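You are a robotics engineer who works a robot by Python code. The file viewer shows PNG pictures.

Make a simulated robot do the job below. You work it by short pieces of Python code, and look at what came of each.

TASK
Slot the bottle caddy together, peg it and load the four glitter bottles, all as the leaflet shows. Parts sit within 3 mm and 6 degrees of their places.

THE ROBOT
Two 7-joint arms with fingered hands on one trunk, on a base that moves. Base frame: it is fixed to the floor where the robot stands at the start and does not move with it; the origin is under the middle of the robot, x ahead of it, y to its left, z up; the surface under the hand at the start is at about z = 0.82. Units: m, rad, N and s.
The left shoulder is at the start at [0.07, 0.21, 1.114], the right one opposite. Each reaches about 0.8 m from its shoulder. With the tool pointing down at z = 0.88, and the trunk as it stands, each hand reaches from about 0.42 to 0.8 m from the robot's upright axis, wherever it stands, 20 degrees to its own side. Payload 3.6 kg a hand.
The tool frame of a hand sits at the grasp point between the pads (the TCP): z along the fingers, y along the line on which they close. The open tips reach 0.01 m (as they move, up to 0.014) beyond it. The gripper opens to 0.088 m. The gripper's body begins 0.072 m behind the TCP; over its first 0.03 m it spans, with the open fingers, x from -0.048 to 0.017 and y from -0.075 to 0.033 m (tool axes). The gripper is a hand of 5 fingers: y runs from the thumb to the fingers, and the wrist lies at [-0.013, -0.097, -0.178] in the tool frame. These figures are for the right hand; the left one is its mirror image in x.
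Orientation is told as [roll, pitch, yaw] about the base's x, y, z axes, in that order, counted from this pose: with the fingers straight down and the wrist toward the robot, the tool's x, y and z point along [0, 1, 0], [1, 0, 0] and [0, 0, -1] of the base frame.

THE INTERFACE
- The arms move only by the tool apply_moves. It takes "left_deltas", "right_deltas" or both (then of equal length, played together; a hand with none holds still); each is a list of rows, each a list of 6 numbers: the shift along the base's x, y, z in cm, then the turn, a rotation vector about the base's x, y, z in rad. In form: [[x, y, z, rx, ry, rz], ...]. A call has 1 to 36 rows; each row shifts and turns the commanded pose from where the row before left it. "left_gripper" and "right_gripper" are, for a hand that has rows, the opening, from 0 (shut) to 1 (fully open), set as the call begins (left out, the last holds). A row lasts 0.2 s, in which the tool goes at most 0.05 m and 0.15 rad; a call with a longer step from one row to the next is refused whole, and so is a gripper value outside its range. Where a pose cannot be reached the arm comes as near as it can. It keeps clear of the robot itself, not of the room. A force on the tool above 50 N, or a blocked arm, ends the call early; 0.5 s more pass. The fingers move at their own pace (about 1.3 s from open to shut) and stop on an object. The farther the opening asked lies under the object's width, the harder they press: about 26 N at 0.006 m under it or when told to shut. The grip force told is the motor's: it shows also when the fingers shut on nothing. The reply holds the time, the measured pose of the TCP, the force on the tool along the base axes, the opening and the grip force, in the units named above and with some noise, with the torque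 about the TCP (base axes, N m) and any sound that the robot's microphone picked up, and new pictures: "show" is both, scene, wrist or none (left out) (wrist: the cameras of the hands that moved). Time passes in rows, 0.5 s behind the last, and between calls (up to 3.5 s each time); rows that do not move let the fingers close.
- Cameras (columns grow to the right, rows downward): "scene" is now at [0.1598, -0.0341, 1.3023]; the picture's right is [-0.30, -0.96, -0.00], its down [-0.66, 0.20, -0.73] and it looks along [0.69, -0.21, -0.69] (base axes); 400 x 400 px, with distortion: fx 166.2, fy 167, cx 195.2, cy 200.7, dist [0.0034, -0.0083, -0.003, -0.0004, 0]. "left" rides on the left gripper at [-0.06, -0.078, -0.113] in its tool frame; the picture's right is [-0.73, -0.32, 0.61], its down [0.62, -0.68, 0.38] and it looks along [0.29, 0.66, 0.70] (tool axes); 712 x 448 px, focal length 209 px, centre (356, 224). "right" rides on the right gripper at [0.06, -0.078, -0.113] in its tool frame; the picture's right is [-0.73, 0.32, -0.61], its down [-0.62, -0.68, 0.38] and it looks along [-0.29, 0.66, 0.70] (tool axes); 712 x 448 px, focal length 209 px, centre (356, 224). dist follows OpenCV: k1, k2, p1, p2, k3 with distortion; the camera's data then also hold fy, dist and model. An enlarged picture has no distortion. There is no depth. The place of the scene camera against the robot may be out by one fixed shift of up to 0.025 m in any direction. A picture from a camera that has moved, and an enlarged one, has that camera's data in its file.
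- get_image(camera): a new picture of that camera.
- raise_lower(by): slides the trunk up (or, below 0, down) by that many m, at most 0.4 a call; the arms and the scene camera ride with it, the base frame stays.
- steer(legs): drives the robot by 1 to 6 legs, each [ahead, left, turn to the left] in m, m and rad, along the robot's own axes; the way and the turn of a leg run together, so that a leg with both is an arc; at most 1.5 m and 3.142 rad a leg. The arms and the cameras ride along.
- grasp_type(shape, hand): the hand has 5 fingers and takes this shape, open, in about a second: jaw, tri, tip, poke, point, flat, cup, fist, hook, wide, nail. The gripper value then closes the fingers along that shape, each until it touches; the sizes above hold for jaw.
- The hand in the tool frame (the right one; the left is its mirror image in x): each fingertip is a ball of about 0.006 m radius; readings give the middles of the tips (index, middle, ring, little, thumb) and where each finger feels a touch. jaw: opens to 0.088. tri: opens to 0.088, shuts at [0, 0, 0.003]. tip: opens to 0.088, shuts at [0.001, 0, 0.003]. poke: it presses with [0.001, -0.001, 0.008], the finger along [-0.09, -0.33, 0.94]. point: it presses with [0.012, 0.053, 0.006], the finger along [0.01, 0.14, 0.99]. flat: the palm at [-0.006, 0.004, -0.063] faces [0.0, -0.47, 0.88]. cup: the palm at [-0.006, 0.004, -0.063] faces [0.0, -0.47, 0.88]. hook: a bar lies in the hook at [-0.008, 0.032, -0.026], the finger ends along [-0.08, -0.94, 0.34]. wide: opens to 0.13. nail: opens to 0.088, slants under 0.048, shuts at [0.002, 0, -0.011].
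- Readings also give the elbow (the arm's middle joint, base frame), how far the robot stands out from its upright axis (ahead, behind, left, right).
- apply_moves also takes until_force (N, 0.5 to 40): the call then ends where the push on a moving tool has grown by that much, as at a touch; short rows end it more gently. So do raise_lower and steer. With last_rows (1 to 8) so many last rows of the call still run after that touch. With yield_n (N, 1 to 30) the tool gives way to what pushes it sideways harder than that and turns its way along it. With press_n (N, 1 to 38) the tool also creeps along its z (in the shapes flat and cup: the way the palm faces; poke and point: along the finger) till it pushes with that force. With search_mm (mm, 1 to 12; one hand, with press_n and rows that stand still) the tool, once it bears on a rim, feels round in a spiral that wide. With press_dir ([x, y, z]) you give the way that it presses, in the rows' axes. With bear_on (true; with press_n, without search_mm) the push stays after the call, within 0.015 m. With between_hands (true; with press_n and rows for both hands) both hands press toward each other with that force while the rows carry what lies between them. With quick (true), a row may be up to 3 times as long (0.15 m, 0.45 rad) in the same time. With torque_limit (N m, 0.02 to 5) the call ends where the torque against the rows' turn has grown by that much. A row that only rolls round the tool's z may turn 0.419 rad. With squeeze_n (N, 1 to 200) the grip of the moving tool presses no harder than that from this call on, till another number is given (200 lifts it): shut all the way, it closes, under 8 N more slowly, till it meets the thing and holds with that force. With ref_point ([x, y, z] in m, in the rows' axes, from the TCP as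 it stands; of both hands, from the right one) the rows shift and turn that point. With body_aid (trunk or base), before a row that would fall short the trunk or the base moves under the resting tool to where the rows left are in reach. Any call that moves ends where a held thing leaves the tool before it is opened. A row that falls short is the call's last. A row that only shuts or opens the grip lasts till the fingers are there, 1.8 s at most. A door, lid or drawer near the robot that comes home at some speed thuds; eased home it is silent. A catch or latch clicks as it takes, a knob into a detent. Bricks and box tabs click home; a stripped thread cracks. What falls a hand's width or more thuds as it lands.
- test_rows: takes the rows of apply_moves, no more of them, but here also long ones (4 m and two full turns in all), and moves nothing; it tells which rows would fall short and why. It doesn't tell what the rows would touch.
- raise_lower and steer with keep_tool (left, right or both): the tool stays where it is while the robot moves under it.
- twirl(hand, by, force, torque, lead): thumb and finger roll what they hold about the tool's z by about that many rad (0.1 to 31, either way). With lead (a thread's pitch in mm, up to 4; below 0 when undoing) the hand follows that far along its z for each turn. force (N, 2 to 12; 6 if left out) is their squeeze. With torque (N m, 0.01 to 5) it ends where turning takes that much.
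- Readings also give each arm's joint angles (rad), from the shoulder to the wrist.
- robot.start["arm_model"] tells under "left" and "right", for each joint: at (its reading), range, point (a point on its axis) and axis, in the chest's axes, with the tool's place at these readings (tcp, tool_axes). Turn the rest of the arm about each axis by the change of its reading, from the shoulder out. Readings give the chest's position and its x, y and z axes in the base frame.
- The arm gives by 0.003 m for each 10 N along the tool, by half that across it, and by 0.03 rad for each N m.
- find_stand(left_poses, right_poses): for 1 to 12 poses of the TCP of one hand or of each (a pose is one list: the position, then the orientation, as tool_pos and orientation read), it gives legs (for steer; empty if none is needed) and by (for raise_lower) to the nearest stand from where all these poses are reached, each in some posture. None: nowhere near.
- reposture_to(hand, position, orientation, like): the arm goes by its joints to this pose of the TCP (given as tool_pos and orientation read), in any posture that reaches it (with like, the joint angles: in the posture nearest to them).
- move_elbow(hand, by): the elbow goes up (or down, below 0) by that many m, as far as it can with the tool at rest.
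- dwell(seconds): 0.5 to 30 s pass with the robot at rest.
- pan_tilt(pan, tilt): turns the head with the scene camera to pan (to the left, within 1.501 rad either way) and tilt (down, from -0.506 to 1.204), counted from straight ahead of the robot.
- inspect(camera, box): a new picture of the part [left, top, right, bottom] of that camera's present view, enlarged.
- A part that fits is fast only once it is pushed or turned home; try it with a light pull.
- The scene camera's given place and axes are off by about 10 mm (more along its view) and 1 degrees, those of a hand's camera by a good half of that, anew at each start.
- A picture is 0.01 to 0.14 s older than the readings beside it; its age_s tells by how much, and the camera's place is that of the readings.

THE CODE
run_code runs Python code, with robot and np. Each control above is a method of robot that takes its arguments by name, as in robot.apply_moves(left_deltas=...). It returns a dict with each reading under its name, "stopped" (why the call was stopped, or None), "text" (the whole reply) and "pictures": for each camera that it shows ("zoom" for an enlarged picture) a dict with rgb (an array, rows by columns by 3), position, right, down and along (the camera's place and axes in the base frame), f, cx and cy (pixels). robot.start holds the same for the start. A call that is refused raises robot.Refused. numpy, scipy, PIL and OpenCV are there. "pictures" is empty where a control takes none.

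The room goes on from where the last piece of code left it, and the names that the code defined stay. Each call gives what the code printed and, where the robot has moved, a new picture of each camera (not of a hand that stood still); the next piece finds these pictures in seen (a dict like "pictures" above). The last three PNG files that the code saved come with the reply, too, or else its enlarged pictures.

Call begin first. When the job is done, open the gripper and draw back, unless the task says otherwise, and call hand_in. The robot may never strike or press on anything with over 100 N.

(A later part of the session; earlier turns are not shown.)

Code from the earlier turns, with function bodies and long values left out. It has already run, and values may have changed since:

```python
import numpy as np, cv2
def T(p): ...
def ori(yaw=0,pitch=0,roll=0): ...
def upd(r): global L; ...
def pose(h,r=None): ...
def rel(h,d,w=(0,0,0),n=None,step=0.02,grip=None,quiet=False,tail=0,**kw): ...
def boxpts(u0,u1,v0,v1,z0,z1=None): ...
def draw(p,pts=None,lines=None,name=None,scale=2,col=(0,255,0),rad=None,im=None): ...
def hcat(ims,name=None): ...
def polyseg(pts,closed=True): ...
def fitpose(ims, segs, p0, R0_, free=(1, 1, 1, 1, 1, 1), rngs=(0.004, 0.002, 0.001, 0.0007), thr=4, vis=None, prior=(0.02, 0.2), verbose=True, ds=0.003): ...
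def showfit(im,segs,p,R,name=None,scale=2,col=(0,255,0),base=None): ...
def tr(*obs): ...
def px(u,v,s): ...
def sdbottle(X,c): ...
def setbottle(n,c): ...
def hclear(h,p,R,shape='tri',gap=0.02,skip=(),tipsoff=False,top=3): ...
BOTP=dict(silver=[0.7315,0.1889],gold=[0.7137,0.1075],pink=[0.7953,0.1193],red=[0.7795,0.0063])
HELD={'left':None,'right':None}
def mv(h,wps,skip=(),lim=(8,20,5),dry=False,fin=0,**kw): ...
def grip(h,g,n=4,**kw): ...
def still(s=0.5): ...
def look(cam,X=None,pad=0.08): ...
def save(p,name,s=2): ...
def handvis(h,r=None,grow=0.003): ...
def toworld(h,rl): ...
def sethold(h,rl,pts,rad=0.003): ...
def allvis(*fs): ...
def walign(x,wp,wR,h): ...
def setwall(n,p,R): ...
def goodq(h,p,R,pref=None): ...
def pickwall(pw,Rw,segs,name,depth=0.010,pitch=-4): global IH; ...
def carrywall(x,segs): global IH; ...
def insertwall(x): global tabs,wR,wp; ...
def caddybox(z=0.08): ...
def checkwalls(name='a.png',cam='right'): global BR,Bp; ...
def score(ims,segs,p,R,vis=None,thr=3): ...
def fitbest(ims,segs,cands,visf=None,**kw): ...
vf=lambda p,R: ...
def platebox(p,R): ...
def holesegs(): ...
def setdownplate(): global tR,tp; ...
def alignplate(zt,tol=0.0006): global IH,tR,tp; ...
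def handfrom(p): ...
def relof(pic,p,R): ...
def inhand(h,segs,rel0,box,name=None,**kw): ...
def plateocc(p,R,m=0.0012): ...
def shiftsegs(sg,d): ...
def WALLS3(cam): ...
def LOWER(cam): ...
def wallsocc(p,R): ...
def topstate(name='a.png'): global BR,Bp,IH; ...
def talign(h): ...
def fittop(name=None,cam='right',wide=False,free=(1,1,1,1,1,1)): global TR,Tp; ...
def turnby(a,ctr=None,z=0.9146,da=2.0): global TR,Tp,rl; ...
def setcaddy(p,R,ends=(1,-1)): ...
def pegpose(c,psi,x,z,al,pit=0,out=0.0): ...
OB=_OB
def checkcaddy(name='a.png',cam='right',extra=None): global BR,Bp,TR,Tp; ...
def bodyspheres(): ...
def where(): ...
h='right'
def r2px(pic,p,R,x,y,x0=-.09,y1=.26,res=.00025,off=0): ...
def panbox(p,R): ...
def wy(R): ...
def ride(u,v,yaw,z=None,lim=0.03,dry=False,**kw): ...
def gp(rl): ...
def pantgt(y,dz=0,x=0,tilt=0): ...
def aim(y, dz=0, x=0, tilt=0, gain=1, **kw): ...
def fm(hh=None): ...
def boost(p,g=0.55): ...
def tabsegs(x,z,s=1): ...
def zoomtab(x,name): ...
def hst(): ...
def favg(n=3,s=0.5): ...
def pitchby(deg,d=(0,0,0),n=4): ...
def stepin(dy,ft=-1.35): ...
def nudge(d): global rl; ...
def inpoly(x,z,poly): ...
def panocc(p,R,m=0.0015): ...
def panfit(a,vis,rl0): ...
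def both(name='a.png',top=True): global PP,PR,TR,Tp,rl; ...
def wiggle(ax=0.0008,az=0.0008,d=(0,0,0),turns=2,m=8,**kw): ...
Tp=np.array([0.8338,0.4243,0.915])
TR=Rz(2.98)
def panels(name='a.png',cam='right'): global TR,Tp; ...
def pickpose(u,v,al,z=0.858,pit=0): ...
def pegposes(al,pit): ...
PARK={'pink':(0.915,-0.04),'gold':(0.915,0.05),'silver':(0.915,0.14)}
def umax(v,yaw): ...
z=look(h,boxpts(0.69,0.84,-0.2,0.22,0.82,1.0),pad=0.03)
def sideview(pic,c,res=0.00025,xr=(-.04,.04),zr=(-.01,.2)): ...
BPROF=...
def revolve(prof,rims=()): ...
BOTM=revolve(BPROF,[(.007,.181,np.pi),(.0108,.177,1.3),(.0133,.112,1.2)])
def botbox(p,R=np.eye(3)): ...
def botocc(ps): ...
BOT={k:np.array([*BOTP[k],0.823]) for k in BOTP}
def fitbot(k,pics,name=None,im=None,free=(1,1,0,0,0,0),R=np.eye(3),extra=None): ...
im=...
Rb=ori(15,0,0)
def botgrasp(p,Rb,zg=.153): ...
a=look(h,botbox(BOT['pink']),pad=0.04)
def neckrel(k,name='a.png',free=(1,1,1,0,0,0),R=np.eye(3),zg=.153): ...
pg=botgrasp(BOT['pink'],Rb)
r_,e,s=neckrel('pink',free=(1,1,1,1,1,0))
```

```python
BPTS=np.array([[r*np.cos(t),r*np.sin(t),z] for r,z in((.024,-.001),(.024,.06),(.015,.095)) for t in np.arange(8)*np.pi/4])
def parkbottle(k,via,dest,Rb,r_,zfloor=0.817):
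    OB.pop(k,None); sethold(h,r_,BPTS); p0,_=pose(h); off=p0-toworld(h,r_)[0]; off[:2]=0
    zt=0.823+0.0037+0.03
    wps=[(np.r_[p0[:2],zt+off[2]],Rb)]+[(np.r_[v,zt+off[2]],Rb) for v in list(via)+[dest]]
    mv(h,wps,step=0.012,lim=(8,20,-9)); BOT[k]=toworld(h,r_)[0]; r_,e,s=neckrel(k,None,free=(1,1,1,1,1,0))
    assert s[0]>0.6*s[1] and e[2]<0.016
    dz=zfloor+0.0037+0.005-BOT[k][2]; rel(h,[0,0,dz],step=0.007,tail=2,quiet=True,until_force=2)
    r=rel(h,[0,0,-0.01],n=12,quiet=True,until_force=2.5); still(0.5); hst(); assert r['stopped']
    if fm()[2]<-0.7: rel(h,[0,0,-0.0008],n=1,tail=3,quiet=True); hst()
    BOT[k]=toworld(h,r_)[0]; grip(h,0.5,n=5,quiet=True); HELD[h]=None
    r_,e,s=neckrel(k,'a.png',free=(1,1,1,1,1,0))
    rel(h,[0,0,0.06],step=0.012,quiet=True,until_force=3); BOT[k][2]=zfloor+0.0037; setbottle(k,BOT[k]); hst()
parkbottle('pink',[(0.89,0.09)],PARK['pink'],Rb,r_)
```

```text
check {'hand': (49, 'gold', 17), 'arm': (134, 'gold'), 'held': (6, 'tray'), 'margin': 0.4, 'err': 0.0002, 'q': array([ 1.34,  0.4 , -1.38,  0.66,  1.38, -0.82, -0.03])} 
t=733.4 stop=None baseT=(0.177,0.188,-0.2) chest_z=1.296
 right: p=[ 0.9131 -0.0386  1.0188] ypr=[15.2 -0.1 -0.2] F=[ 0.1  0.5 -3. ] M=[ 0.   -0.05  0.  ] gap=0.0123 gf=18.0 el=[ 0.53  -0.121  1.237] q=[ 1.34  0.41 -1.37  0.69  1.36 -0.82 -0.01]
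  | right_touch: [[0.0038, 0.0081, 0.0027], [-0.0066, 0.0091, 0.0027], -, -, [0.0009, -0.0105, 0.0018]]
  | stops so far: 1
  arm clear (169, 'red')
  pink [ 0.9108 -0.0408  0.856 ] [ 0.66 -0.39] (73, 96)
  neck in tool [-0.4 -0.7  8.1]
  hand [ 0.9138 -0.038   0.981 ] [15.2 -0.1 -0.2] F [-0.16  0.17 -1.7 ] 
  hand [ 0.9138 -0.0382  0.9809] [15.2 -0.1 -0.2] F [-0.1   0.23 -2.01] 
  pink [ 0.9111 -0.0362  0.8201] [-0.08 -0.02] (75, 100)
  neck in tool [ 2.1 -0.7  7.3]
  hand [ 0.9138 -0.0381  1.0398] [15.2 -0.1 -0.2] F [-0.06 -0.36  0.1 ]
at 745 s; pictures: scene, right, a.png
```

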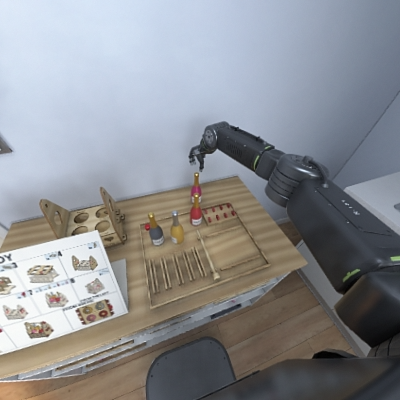

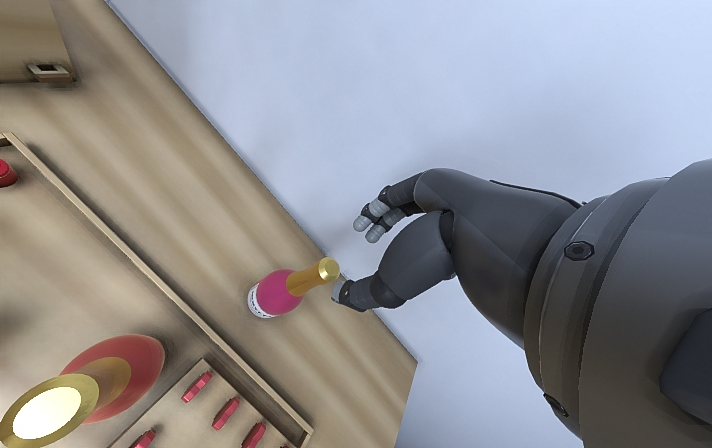

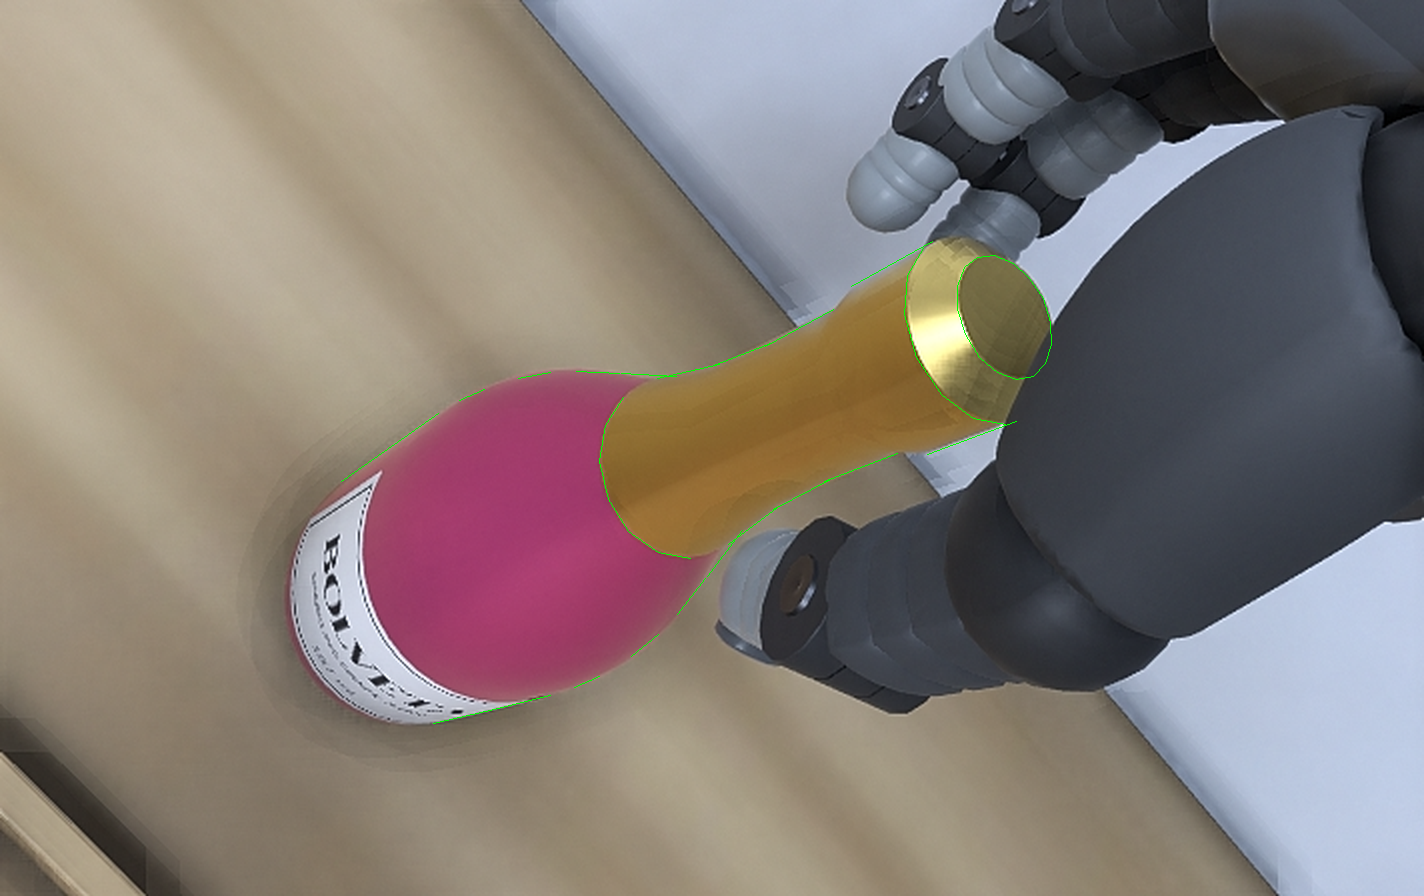

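```python
def pickbottle(k,Rb,sq=18):
    pg=botgrasp(BOT[k],Rb); p0,_=pose(h); zt=max(p0[2],pg[2]+0.065)
    mv(h,[(np.r_[p0[:2],zt],None),(np.r_[pg[:2],zt],Rb),(pg+[0,0,0.06],Rb)],grip=0.5)
    r_,e,s=neckrel(k); assert s[0]>0.6*s[1]
    mv(h,(botgrasp(BOT[k],Rb),Rb),skip=(k,),step=0.008,until_force=3)
    r_,e,s=neckrel(k); assert s[0]>0.6*s[1]
    d=e-[0,-0.0005,0.007]
    if np.linalg.norm(d)>0.0018:
        rel(h,pose(h)[1]@d,n=2,tail=2,quiet=True); r_,e,s=neckrel(k); d=e-[0,-0.0005,0.007]
    assert np.linalg.norm(d)<0.0035
    grip(h,0.0,n=9,squeeze_n=sq,quiet=True); print('  gap',L[h+'_finger_gap'],L[h+'_gripper_force']); r_,e,s=neckrel(k,free=(1,1,1,1,1,0))
    rel(h,[0,0,0.008],n=4,tail=4,quiet=True); hst(); BOT[k]=toworld(h,r_)[0]; r_,e,s=neckrel(k,free=(1,1,1,1,1,0))
    assert fm()[2]<-2.5 and s[0]>0.6*s[1] and e[2]<0.012
    return r_
for k in('gold','silver','red'): BOT[k][2]=0.8267
r_=pickbottle('gold',Rb)
parkbottle('gold',[(0.85,0.105)],PARK['gold'],Rb,r_)
```

```text
check {'hand': (37, 'gold', 40), 'arm': (171, 'wall'), 'held': (999,), 'margin': 0.18, 'err': 0.0002, 'q': array([ 1.31,  0.68, -1.47,  1.92,  0.8 , -1.23,  1.06])} 
t=748.6 stop=None baseT=(0.177,0.188,-0.2) chest_z=1.293
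 right: p=[0.7137 0.107  1.0468] ypr=[14.7 -0.2 -0.1] F=[-0.1  0.5  0.5] M=[ 0.01 -0.01  0.  ] gap=0.0434 gf=0.0 el=[ 0.494 -0.194  1.234] q=[ 1.33  0.68 -1.49  1.92  0.81 -1.22  1.07]
  | stops so far: 1
  arm clear (197, 'gold')
  gold [0.715  0.1081 0.8245] [0. 0.] (94, 128)
  neck in tool [ 0.7  1.1 67.9]
check {'hand': (51, 'silver', 22), 'arm': (141, 'gold'), 'held': (999,), 'margin': 0.21, 'err': 0.0001, 'q': array([ 1.22,  0.65, -1.54,  1.84,  0.68, -1.12,  1.1 ])} 
t=751.6 stop=None baseT=(0.177,0.188,-0.2) chest_z=1.2953
 right: p=[0.7144 0.1078 0.9848] ypr=[15.1 -0.1  0.2] F=[ 0.2  0.5 -0.2] M=[ 0.02 -0.   -0.01] gap=0.0434 gf=0.1 el=[ 0.491 -0.191  1.204] q=[ 1.22  0.66 -1.55  1.84  0.68 -1.11  1.1 ]
  | stops so far: 1
  arm clear (142, 'gold')
  gold [0.7134 0.1083 0.8254] [0. 0.] (68, 96)
  neck in tool [-0.1 -0.5  5.9]
  gap 0.0127 13.0
  gold [0.7149 0.108  0.8264] [-0.51  0.01] (68, 96)
  neck in tool [-0.5 -0.7  4.9]
  hand [0.7154 0.1086 0.9928] [15.1 -0.2  0.2] F [ 0.26 -0.32 -3.67] 
  gold [0.7145 0.11   0.8338] [-0.02  0.84] (61, 94)
  neck in tool [ 0.  -0.9  5.2]
check {'hand': (53, 'silver', 22), 'arm': (147, 'red'), 'held': (7, 'tray'), 'margin': 0.25, 'err': 0.0002, 'q': array([ 1.34,  0.25, -1.4 ,  0.66,  1.24, -0.82,  0.18])} 
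t=757.9 stop=stopped in row 6 (right hand): the held thing left the tool; the commanded pose is now the measured one baseT=(0.177,0.188,-0.2) chest_z=1.2953
 right: p=[0.731  0.1074 1.016 ] ypr=[15.   0.1 -0.1] F=[-0.2 -0.1  1.1] M=[-0.01 -0.    0.  ] gap=0.0 gf=8.1 el=[ 0.498 -0.186  1.22 ] q=[ 1.27  0.64 -1.5   1.81  0.76 -1.14  1.03]
  | stops so far: 1
  | stopped in row 6 (right hand): the held thing left the tool; the commanded pose is now the measured one
Traceback (most recent call last):
  File "code153", line 17, in <module>
    parkbottle('gold',[(0.85,0.105)],PARK['gold'],Rb,r_)
    ~~~~~~~~~~^^^^^^^^^^^^^^^^^^^^^^^^^^^^^^^^^^^^^^^^^^
  File "code152", line 6, in parkbottle
    mv(h,wps,step=0.012,lim=(8,20,-9)); BOT[k]=toworld(h,r_)[0]; r_,e,s=neckrel(k,None,free=(1,1,1,1,1,0))
    ~~^^^^^^^^^^^^^^^^^^^^^^^^^^^^^^^^
RuntimeError: stopped
at 758 s; pictures: scene, right, a.png
```

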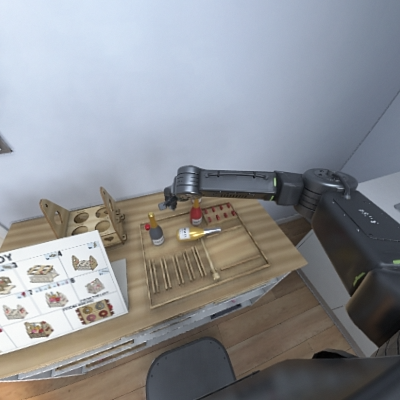

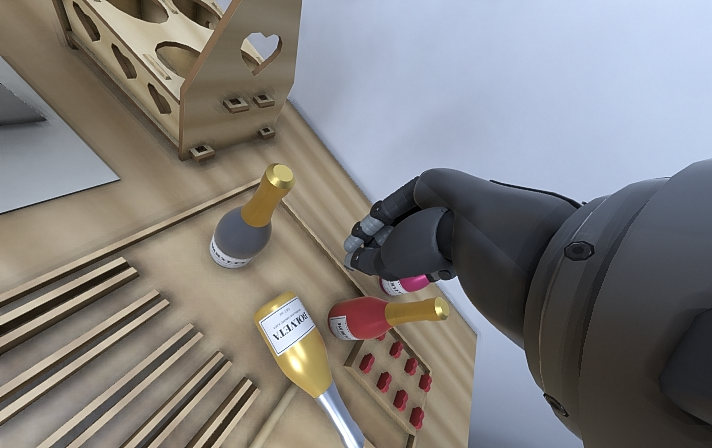

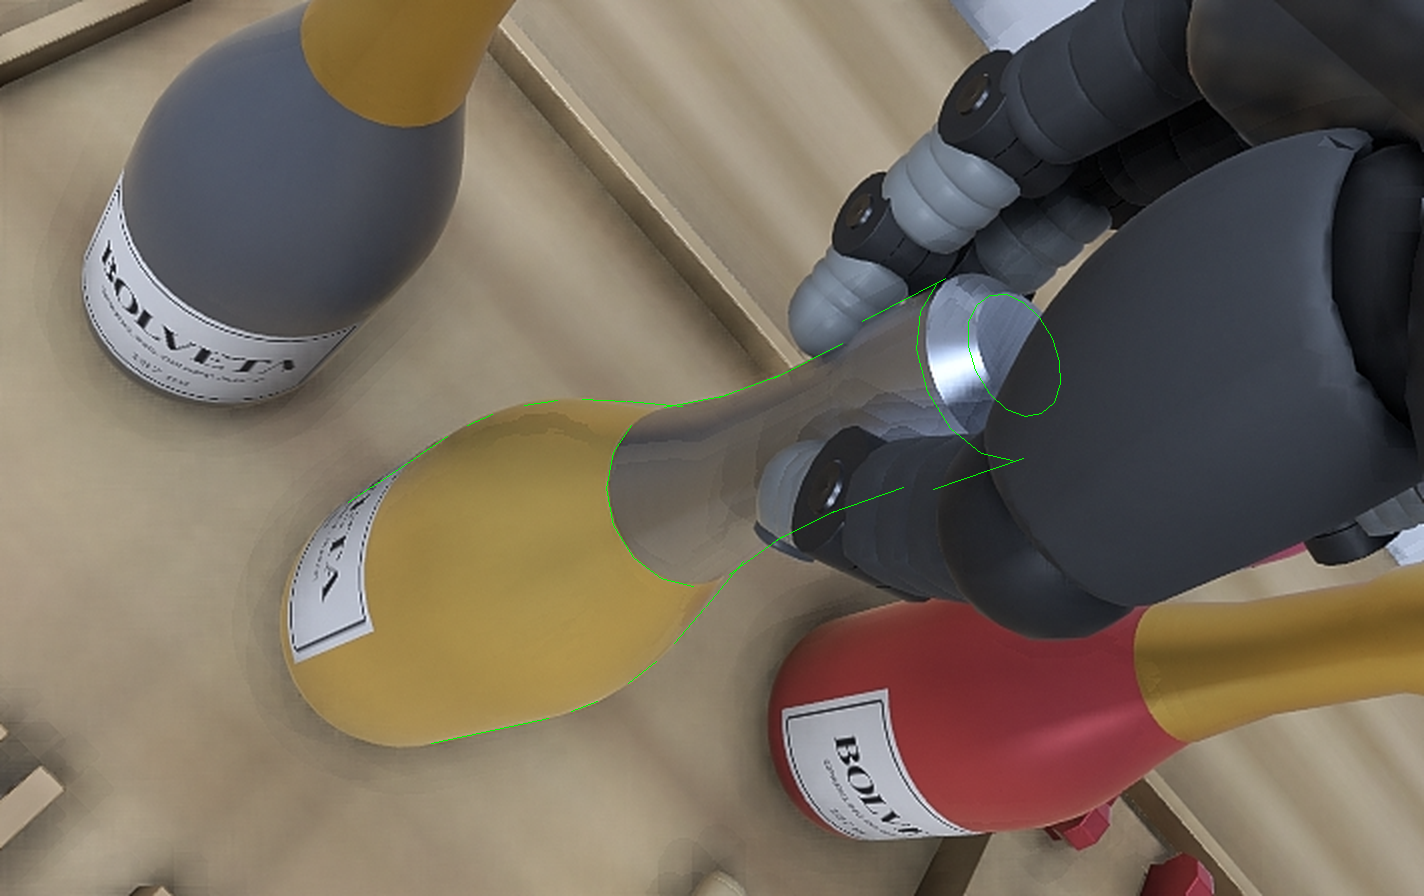

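```python
HELD[h]=None
r=still(2); print(r['text'][-600:])
g1=look('scene',boxpts(0.62,0.84,-0.12,0.16,0.82,0.9),pad=0.03); save(g1,'a.png',2.5)
g2=look(h,boxpts(0.66,0.80,-0.1,0.14,0.82,0.89),pad=0.03); save(g2,'b.png',2)
```

```text
orce: 17.4
right_shape: tri
right_fingertips: [[0.0087, 0.0043, 0.0038], [-0.0065, -0.0016, 0.0014], [-0.0223, -0.0036, -0.0538], [-0.0304, -0.0053, -0.0579], [0.0016, 0.0018, 0.001]]
right_joint angles: [1.265, 0.641, -1.499, 1.813, 0.763, -1.147, 1.035]
right_elbow: [0.379, -0.3721, 1.2154]
trunk travel left (down, up): [-0.83, 0.11]
robot x, y, heading: [0.2388, 0.0995, -0.423]
stands out: [0.645, 0.267, 0.513, 0.433]
chest position: [0.2409, 0.097, 1.2953]
chest axes: [[0.9105, -0.4134, -0.003], [0.4134, 0.9105, -0.0006], [0.003, -0.0007, 1.0]]
head pan, tilt: [-0.3, 0.799]
stops so far: 1
at 760 s; pictures: scene, a.png, b.png
```

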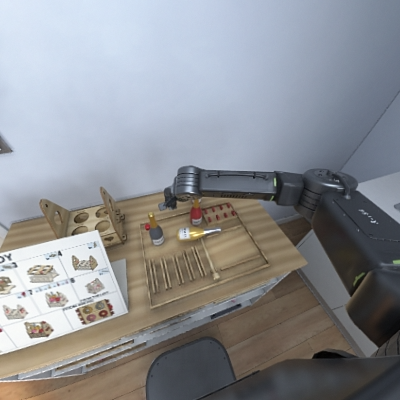

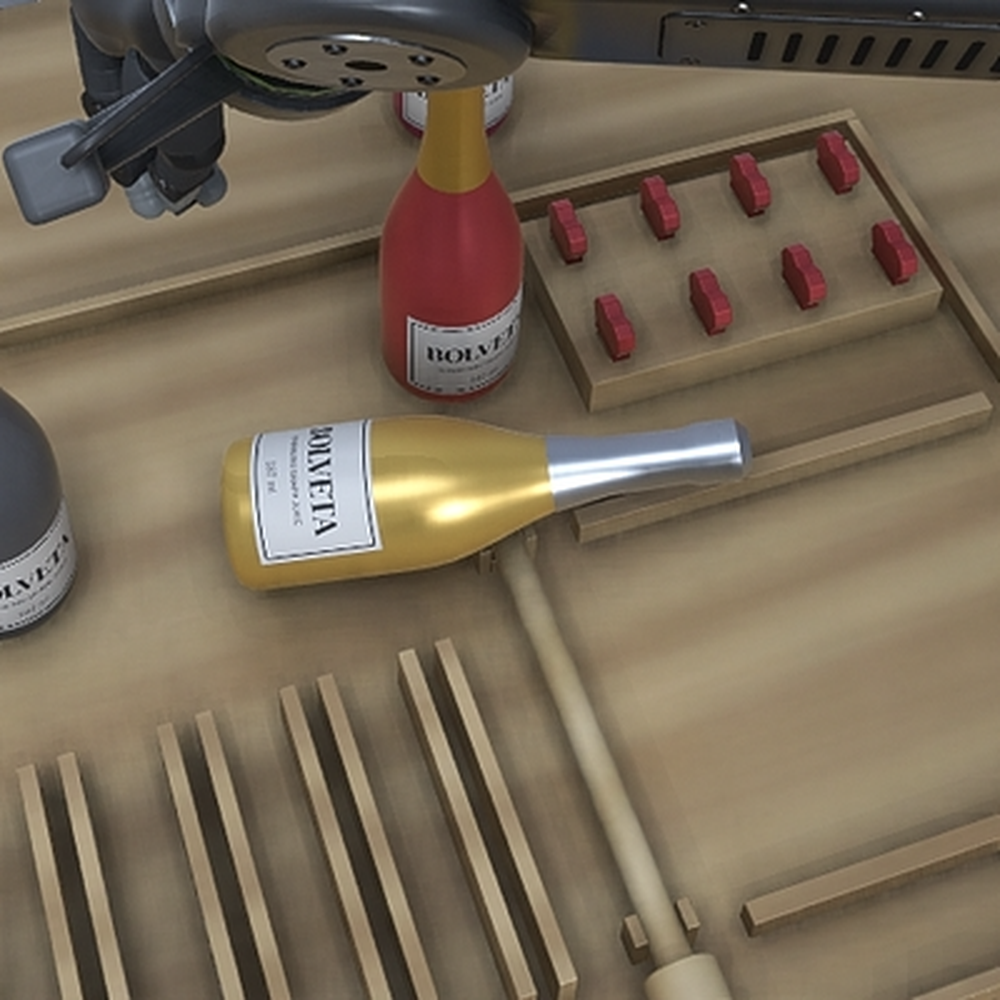

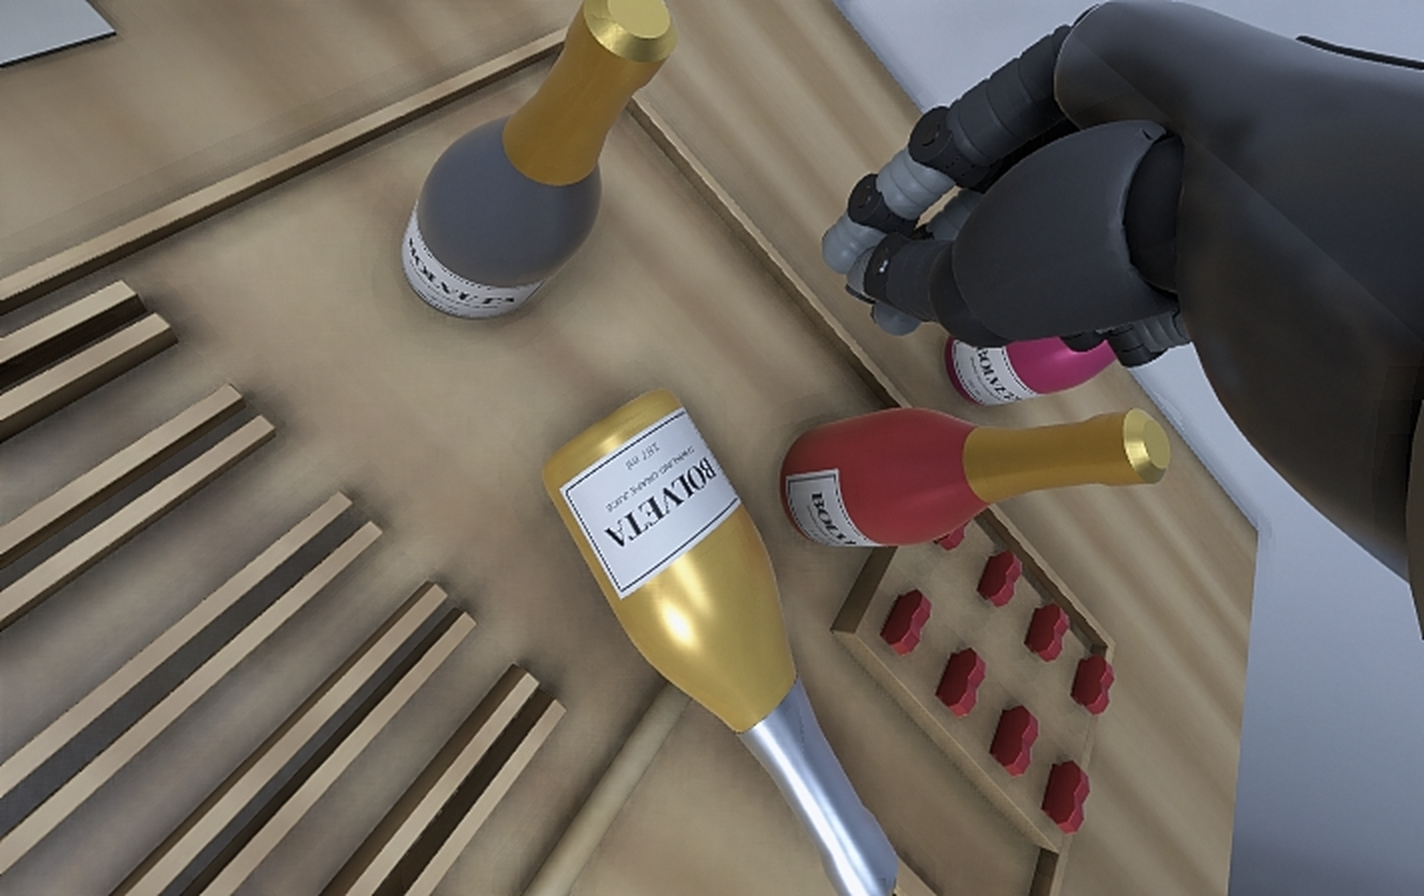

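```python
def axR(d):
    d=np.array(d,float); d/=np.linalg.norm(d); x=np.cross([0,0,1.],d) if abs(d[2])<0.99 else np.array([1.,0,0]); x/=np.linalg.norm(x); return np.c_[x,np.cross(d,x),d]
top,e1=tr((g1,*px(748,447,2.5)),(g2,*px(885,905,2))); print(top,e1)
ring,e2=tr((g1,*px(552,473,2.5)),(g2,*px(770,705,2))); print(ring,e2)
d=top-ring; RG=axR(d); pG=ring-RG[:,2]*0.112
BOTL=revolve(BPROF,[(.0133,.112,1.2)])
pG,RG=fitpose([g1,g2],BOTL,pG,RG,thr=3,ds=0.002,rngs=(.008,.005,.003,.002,.001),prior=(0.02,0.1))
print(pG,RG[:,2],pG+RG@[0,0,.153])
hcat([showfit(g1,BOTL,pG,RG,scale=2),showfit(g2,BOTL,pG,RG,scale=1.78)],'a.png')
OB['gold']=lambda X,p=pG.copy(),R=RG.copy():sdbottle((X-p)@R,[0,0,0])
rel(h,[0,0,0.05],step=0.015,quiet=True,grip=0.5)
r=upd(robot.grasp_type(shape='tip',hand='right')); grip(h,0.22,n=4); print(L['right_fingertips'])
z=look(h,pose(h)[0]+np.array([[x,y,z_] for x in(-.03,.03) for y in(-.02,.02) for z_ in(-.02,.02)]),pad=0.0)
hp_,hR_=handfrom(z); draw(z,hp_+np.array(L['right_fingertips'])[[0,4]]@hR_.T,name='b.png',rad=0.006)
```

```text
[ 0.6723 -0.0675  0.8811] [0.5, 0.5]
[ 0.6902 -0.0022  0.8669] [0.2, 0.2]
 fit p [0.7165 0.1059 0.849 ] ypr [-15.02   8.72  81.05] n [(160, 162), (151, 162)] med 0.201 sd [ 0.11  0.13  0.3   6.33 26.15  4.18]
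[0.7165 0.1059 0.849 ] [-0.2331 -0.9602  0.1538] [ 0.6808 -0.041   0.8726]
t=764.4 stop=None baseT=(0.177,0.188,-0.2) chest_z=1.2953
 right: p=[0.7301 0.1076 1.0656] ypr=[15.   0.2 -0.1] F=[ 0.5  0.2 -0.2] M=[-0.03 -0.    0.01] gap=0.0189 gf=0.0 el=[ 0.501 -0.188  1.24 ] q=[ 1.34  0.65 -1.44  1.86  0.86 -1.23  1.  ]
  | left_mean force: [-0.05, 0.02, -0.11]
  | right_mean force: [0.17, -0.12, 0.08]
  | stops so far: 1
[[-0.0002, 0.0154, 0.0039], [-0.0084, -0.0027, -0.0394], [-0.0214, -0.0063, -0.0455], [-0.031, -0.0073, -0.0516], [-0.0001, -0.0176, 0.0014]]
at 764 s; pictures: scene, right, b.png
```

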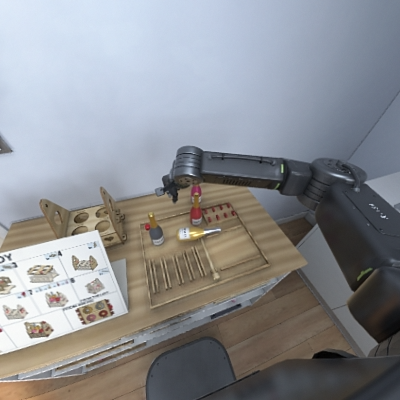

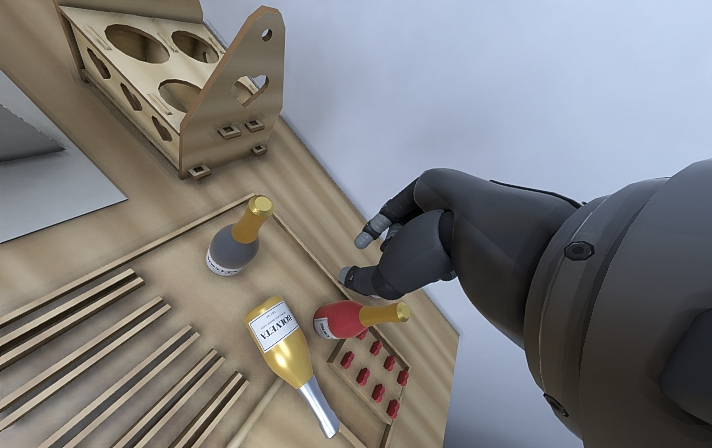

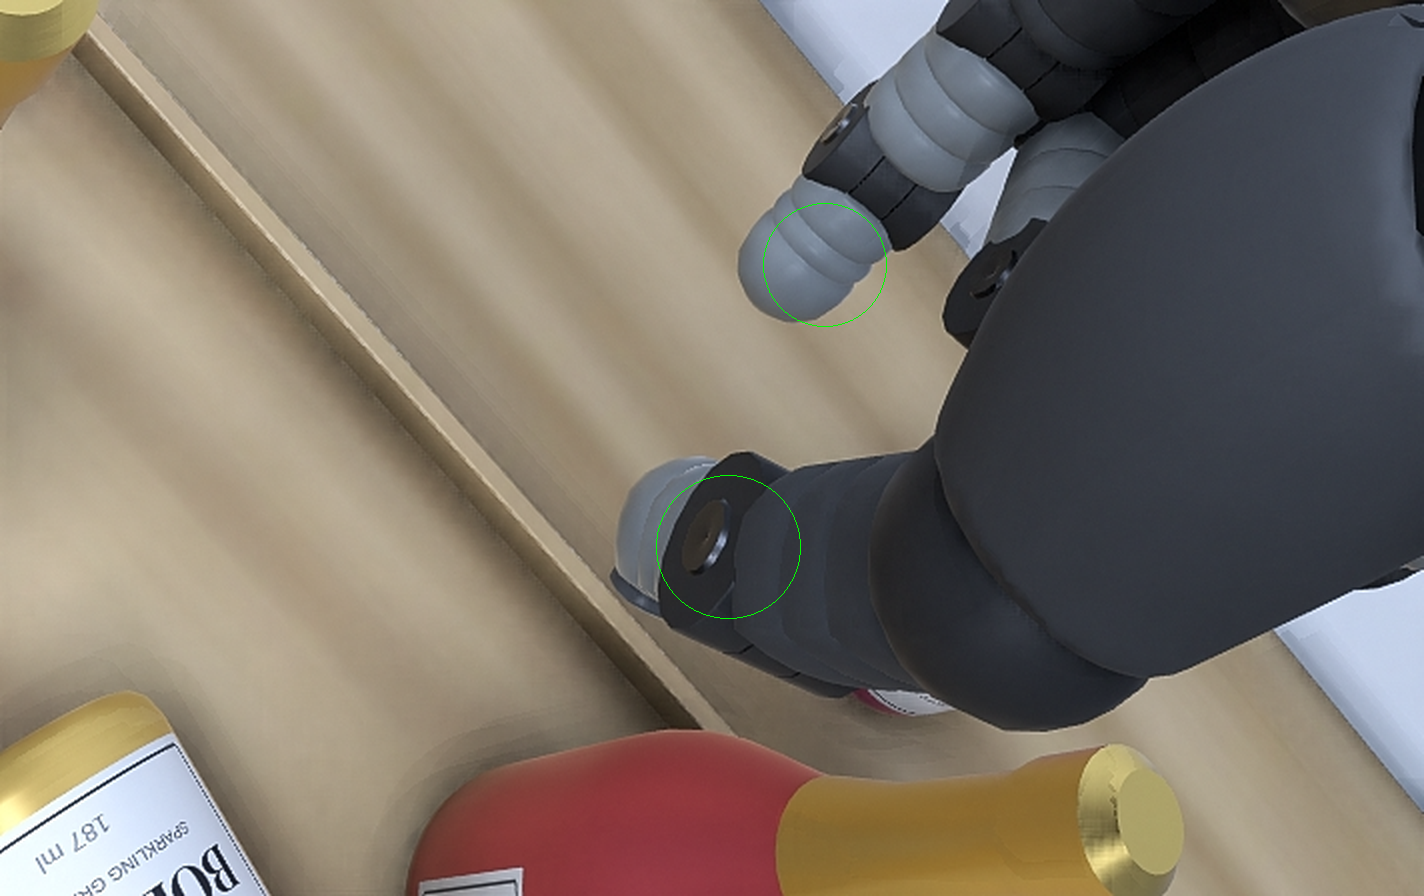

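```python
PC=np.array([0.0015,0.0,0.007])   # pinch centre in the vision frame of the hand
def touchinfo(n=6):
    A=[]
    for i in range(n):
        still(0.5); t=L[h+'_touch']; f=L[h+'_fingertips']
        if isinstance(t,str): t=eval(t.replace('-,','None,').replace(', -]',', None]'))
        if t[0] is None or t[4] is None or isinstance(t[0],str) or isinstance(t[4],str): print('no touch',t); return None
        A.append([t[0],f[0],t[4],f[4]])
    m=np.mean(A,0)*1000; print('  index touch',m[0].round(1),'tip',m[1].round(1),'| thumb touch',m[2].round(1),'tip',m[3].round(1),'gap',L[h+'_finger_gap'],'gf',L[h+'_gripper_force']); return m
def botgrasp(p,Rb,zg=.153): return p+[0,0,zg]-Rb@PC
BOT.pop('gold'); k='silver'
pg=botgrasp(BOT[k],Rb)
mv(h,[(pg+[0,0,0.06],Rb)],grip=0.5)
r_,e,s=neckrel(k); assert s[0]>0.6*s[1]
BOT[k][2]=0.8267
mv(h,(botgrasp(BOT[k],Rb),Rb),skip=(k,),step=0.008,until_force=3)
r_,e,s=neckrel(k)
```

```text
check {'hand': (32, 'silver', 39), 'arm': (182, 'leaf'), 'held': (999,), 'margin': 0.14, 'err': 0.0001, 'q': array([ 1.32,  0.42, -1.47,  1.72,  0.77, -1.28,  1.11])} 
t=765.6 stop=None baseT=(0.177,0.188,-0.2) chest_z=1.2954
 right: p=[0.7302 0.1884 1.0473] ypr=[15.1  0.3 -0.1] F=[ 0.3 -1.1  0.1] M=[ 0.03 -0.03  0.  ] gap=0.0439 gf=0.0 el=[ 0.534 -0.12   1.238] q=[ 1.38  0.42 -1.55  1.72  0.81 -1.24  1.15]
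  | stops so far: 1
  arm clear (181, 'leaf')
  silver [0.73   0.1902 0.8262] [0. 0.] (98, 128)
  neck in tool [ 1.   0.7 66.8]
check {'hand': (77, 'leaf', 3), 'arm': (143, 'silver'), 'held': (999,), 'margin': 0.19, 'err': 0.0001, 'q': array([ 1.28,  0.4 , -1.61,  1.66,  0.69, -1.14,  1.18])} 
t=768.8 stop=stopped in row 8 (right hand): the force on the tool changed by as much as was asked; the commanded pose now lies on the row's line, as far along as the tool got baseT=(0.177,0.188,-0.2) chest_z=1.2934
 right: p=[0.7317 0.1869 0.9902] ypr=[15.2  0.2 -0.1] F=[-0.4  0.   1.3] M=[ 0.   -0.03  0.  ] gap=0.0438 gf=0.1 el=[ 0.529 -0.118  1.211] q=[ 1.29  0.4  -1.6   1.66  0.7  -1.15  1.18]
  | right_touch: [-, [-0.006, 0.0017, -0.02], -, -, -]
  | stops so far: 1
  | stopped in row 8 (right hand): the force on the tool changed by as much as was asked; the commanded pose now lies on the row's line, as far along as the tool got
Traceback (most recent call last):
  File "code156", line 16, in <module>
    mv(h,(botgrasp(BOT[k],Rb),Rb),skip=(k,),step=0.008,until_force=3)
    ~~^^^^^^^^^^^^^^^^^^^^^^^^^^^^^^^^^^^^^^^^^^^^^^^^^^^^^^^^^^^^^^^
RuntimeError: stopped
at 769 s; pictures: scene, right, a.png
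```

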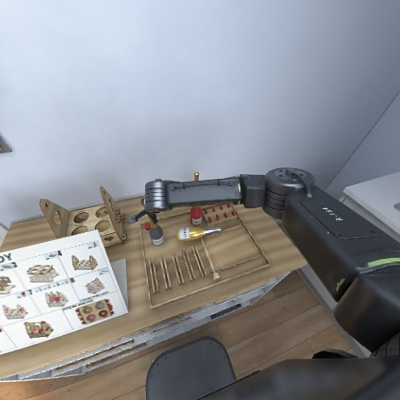

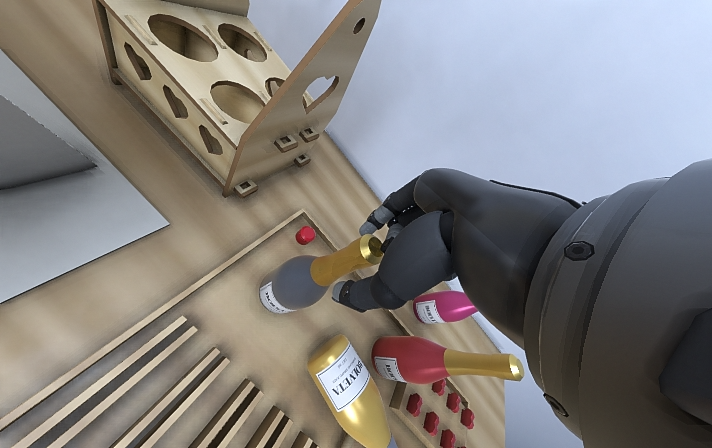

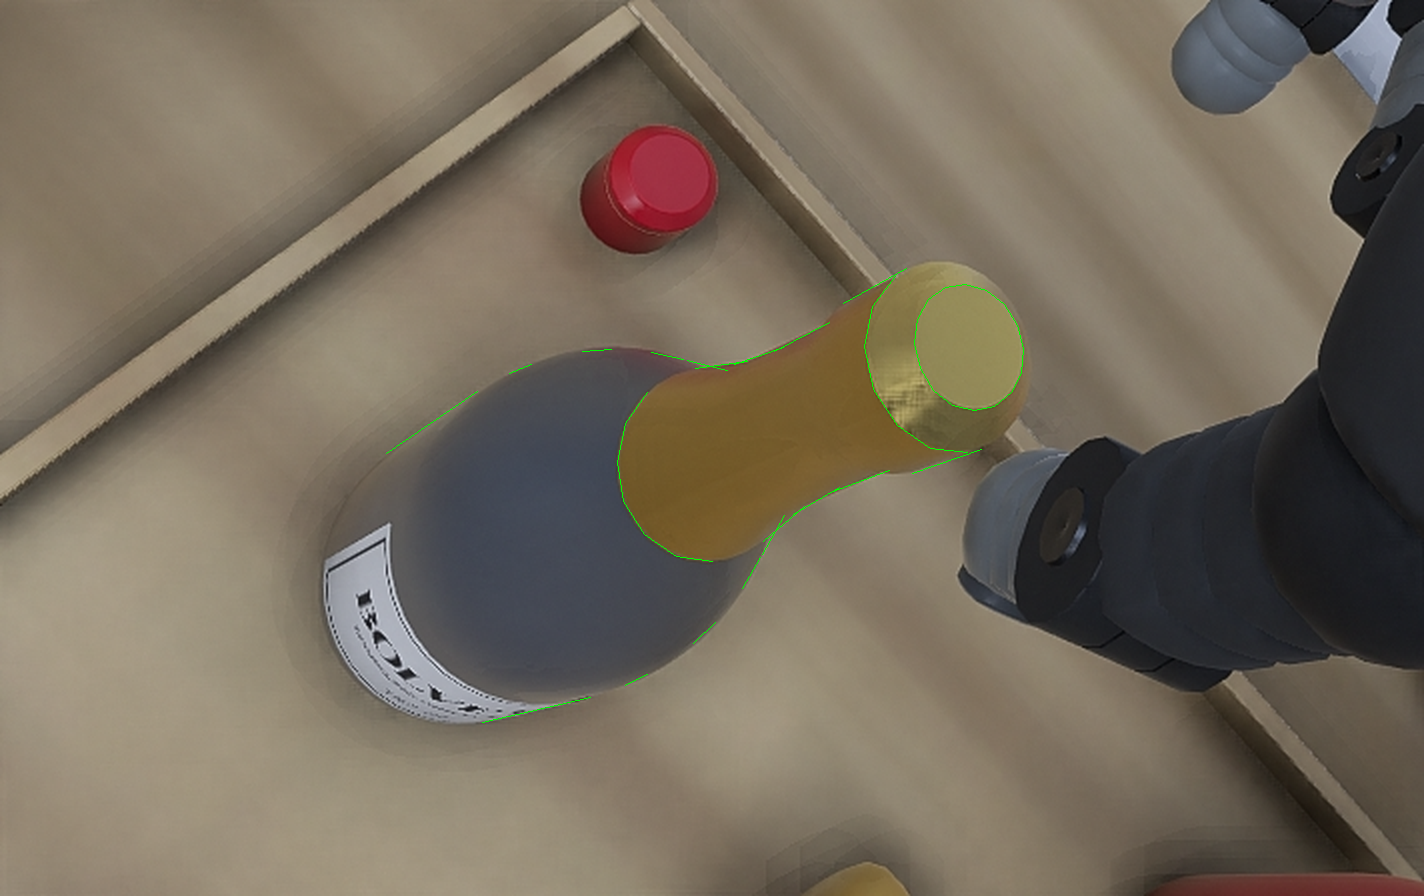

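```python
rel(h,[0,0,0.012],n=2,tail=2,quiet=True); r_,e,s=neckrel(k,None,free=(1,1,1,1,1,0))
HOLES={'gold':(.036,.04),'silver':(.036,-.04),'pink':(-.036,.04),'red':(-.036,-.04)}
def holep(k): return Tp+TR@[HOLES[k][0],HOLES[k][1],-.076+.0037]
keep={k_:OB.pop(k_) for k_ in('gold','silver','pink','red')}
for k_ in HOLES:
    print(k_)
    for sh,roll in (('tri',0),('tri',30),('tip',15),('tip',28)):
        print('  ',sh,roll,[(yw,hclear(h,botgrasp(holep(k_),ori(yw,0,roll)),ori(yw,0,roll),sh,0.032)[0][:2]) for yw in(0,25,50,75,100)])
OB.update(keep)
```

```text
silver [0.7324 0.189  0.8246] [-0.04 -0.24] (84, 114)
  neck in tool [ 1.3  0.6 22.3]
gold
   tri 0 [(0, (28, 'EL')), (25, (28, 'EL')), (50, (16, 'EL')), (75, (8, 'EL')), (100, (7, 'EL'))]
   tri 30 [(0, (24, 'ER')), (25, (10, 'ER')), (50, (21, 'EL')), (75, (12, 'EL')), (100, (-9, 'wall'))]
   tip 15 [(0, (40, 'EL')), (25, (32, 'EL')), (50, (21, 'EL')), (75, (12, 'EL')), (100, (6, 'EL'))]
   tip 28 [(0, (28, 'ER')), (25, (14, 'ER')), (50, (20, 'ER')), (75, (13, 'EL')), (100, (-4, 'wall'))]
silver
   tri 0 [(0, (4, 'ER')), (25, (5, 'ER')), (50, (12, 'ER')), (75, (6, 'ER')), (100, (6, 'ER'))]
   tri 30 [(0, (-10, 'ER')), (25, (-3, 'ER')), (50, (-3, 'ER')), (75, (4, 'ER')), (100, (-11, 'wall'))]
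   tip 15 [(0, (-7, 'ER')), (25, (3, 'ER')), (50, (4, 'ER')), (75, (5, 'ER')), (100, (7, 'ER'))]
   tip 28 [(0, (-8, 'ER')), (25, (-2, 'ER')), (50, (-2, 'ER')), (75, (5, 'ER')), (100, (-6, 'wall'))]
pink
   tri 0 [(0, (32, 'EL')), (25, (23, 'EL')), (50, (13, 'EL')), (75, (7, 'EL')), (100, (6, 'EL'))]
   tri 30 [(0, (33, 'leaf')), (25, (24, 'ER')), (50, (11, 'ER')), (75, (11, 'EL')), (100, (3, 'EL'))]
   tip 15 [(0, (40, 'EL')), (25, (30, 'EL')), (50, (19, 'EL')), (75, (10, 'EL')), (100, (5, 'EL'))]
   tip 28 [(0, (36, 'leaf')), (25, (27, 'ER')), (50, (14, 'ER')), (75, (12, 'EL')), (100, (3, 'EL'))]
red
   tri 0 [(0, (-6, 'ER')), (25, (3, 'ER')), (50, (6, 'ER')), (75, (6, 'ER')), (100, (6, 'ER'))]
   tri 30 [(0, (-13, 'ER')), (25, (-12, 'ER')), (50, (-20, 'ER')), (75, (-13, 'ER')), (100, (-2, 'ER'))]
   tip 15 [(0, (-10, 'ER')), (25, (-15, 'ER')), (50, (-8, 'ER')), (75, (-7, 'ER')), (100, (4, 'ER'))]
   tip 28 [(0, (-15, 'ER')), (25, (-12, 'ER')), (50, (-18, 'ER')), (75, (-14, 'ER')), (100, (-4, 'ER'))]
at 770 s; pictures: scene, right, 1258_zoom.png
```

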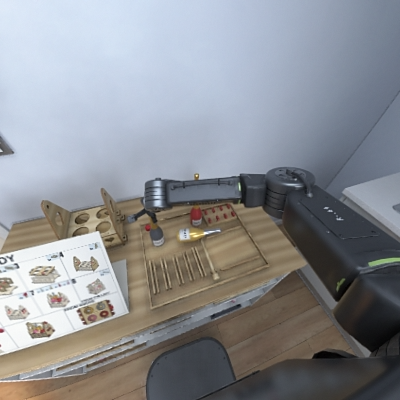

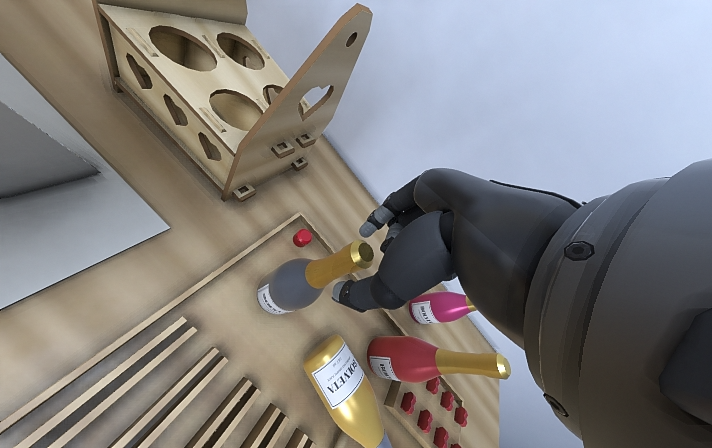

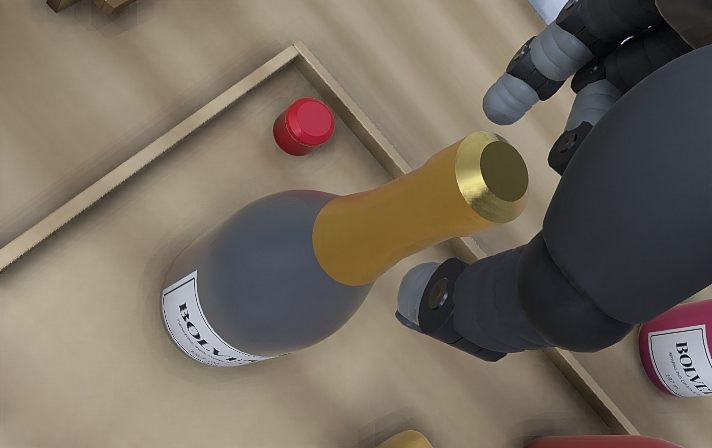

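```python
def centre(k,zg,tol=0.0007,n=3):
    for i in range(n):
        r_,e,s=neckrel(k,zg=zg); assert s[0]>0.55*s[1]; d=e-PC
        if np.linalg.norm(d[:2])<tol and abs(d[2])<0.0015: break
        rel(h,pose(h)[1]@d,n=2,tail=3,quiet=True,until_force=3)
    else: r_,e,s=neckrel(k,zg=zg)
    return r_,e,s
r_,e,s=centre(k,.168)
grip(h,0.0,n=10,squeeze_n=5,quiet=True); m=touchinfo(8); r_,e,s=neckrel(k,free=(1,1,1,1,1,0),zg=.168)
```

```text
silver [0.7311 0.1901 0.826 ] [0. 0.] (77, 115)
  neck in tool [ 2.  -0.5  5.9]
  silver [0.7305 0.1903 0.8271] [0. 0.] (86, 122)
  neck in tool [ 1.5 -0.5  7.7]
  index touch [0.  8.  4.3] tip [-0.5 11.5  3.8] | thumb touch [ -0.2 -12.7   1.8] tip [ -0.9 -16.8   3.1] gap 0.0145 gf 5.2
  silver [0.7324 0.1887 0.8267] [-1.43 -0.5 ] (77, 110)
  neck in tool [ 2.  -2.9  8.1]
at 778 s; pictures: scene, right, a.png
```

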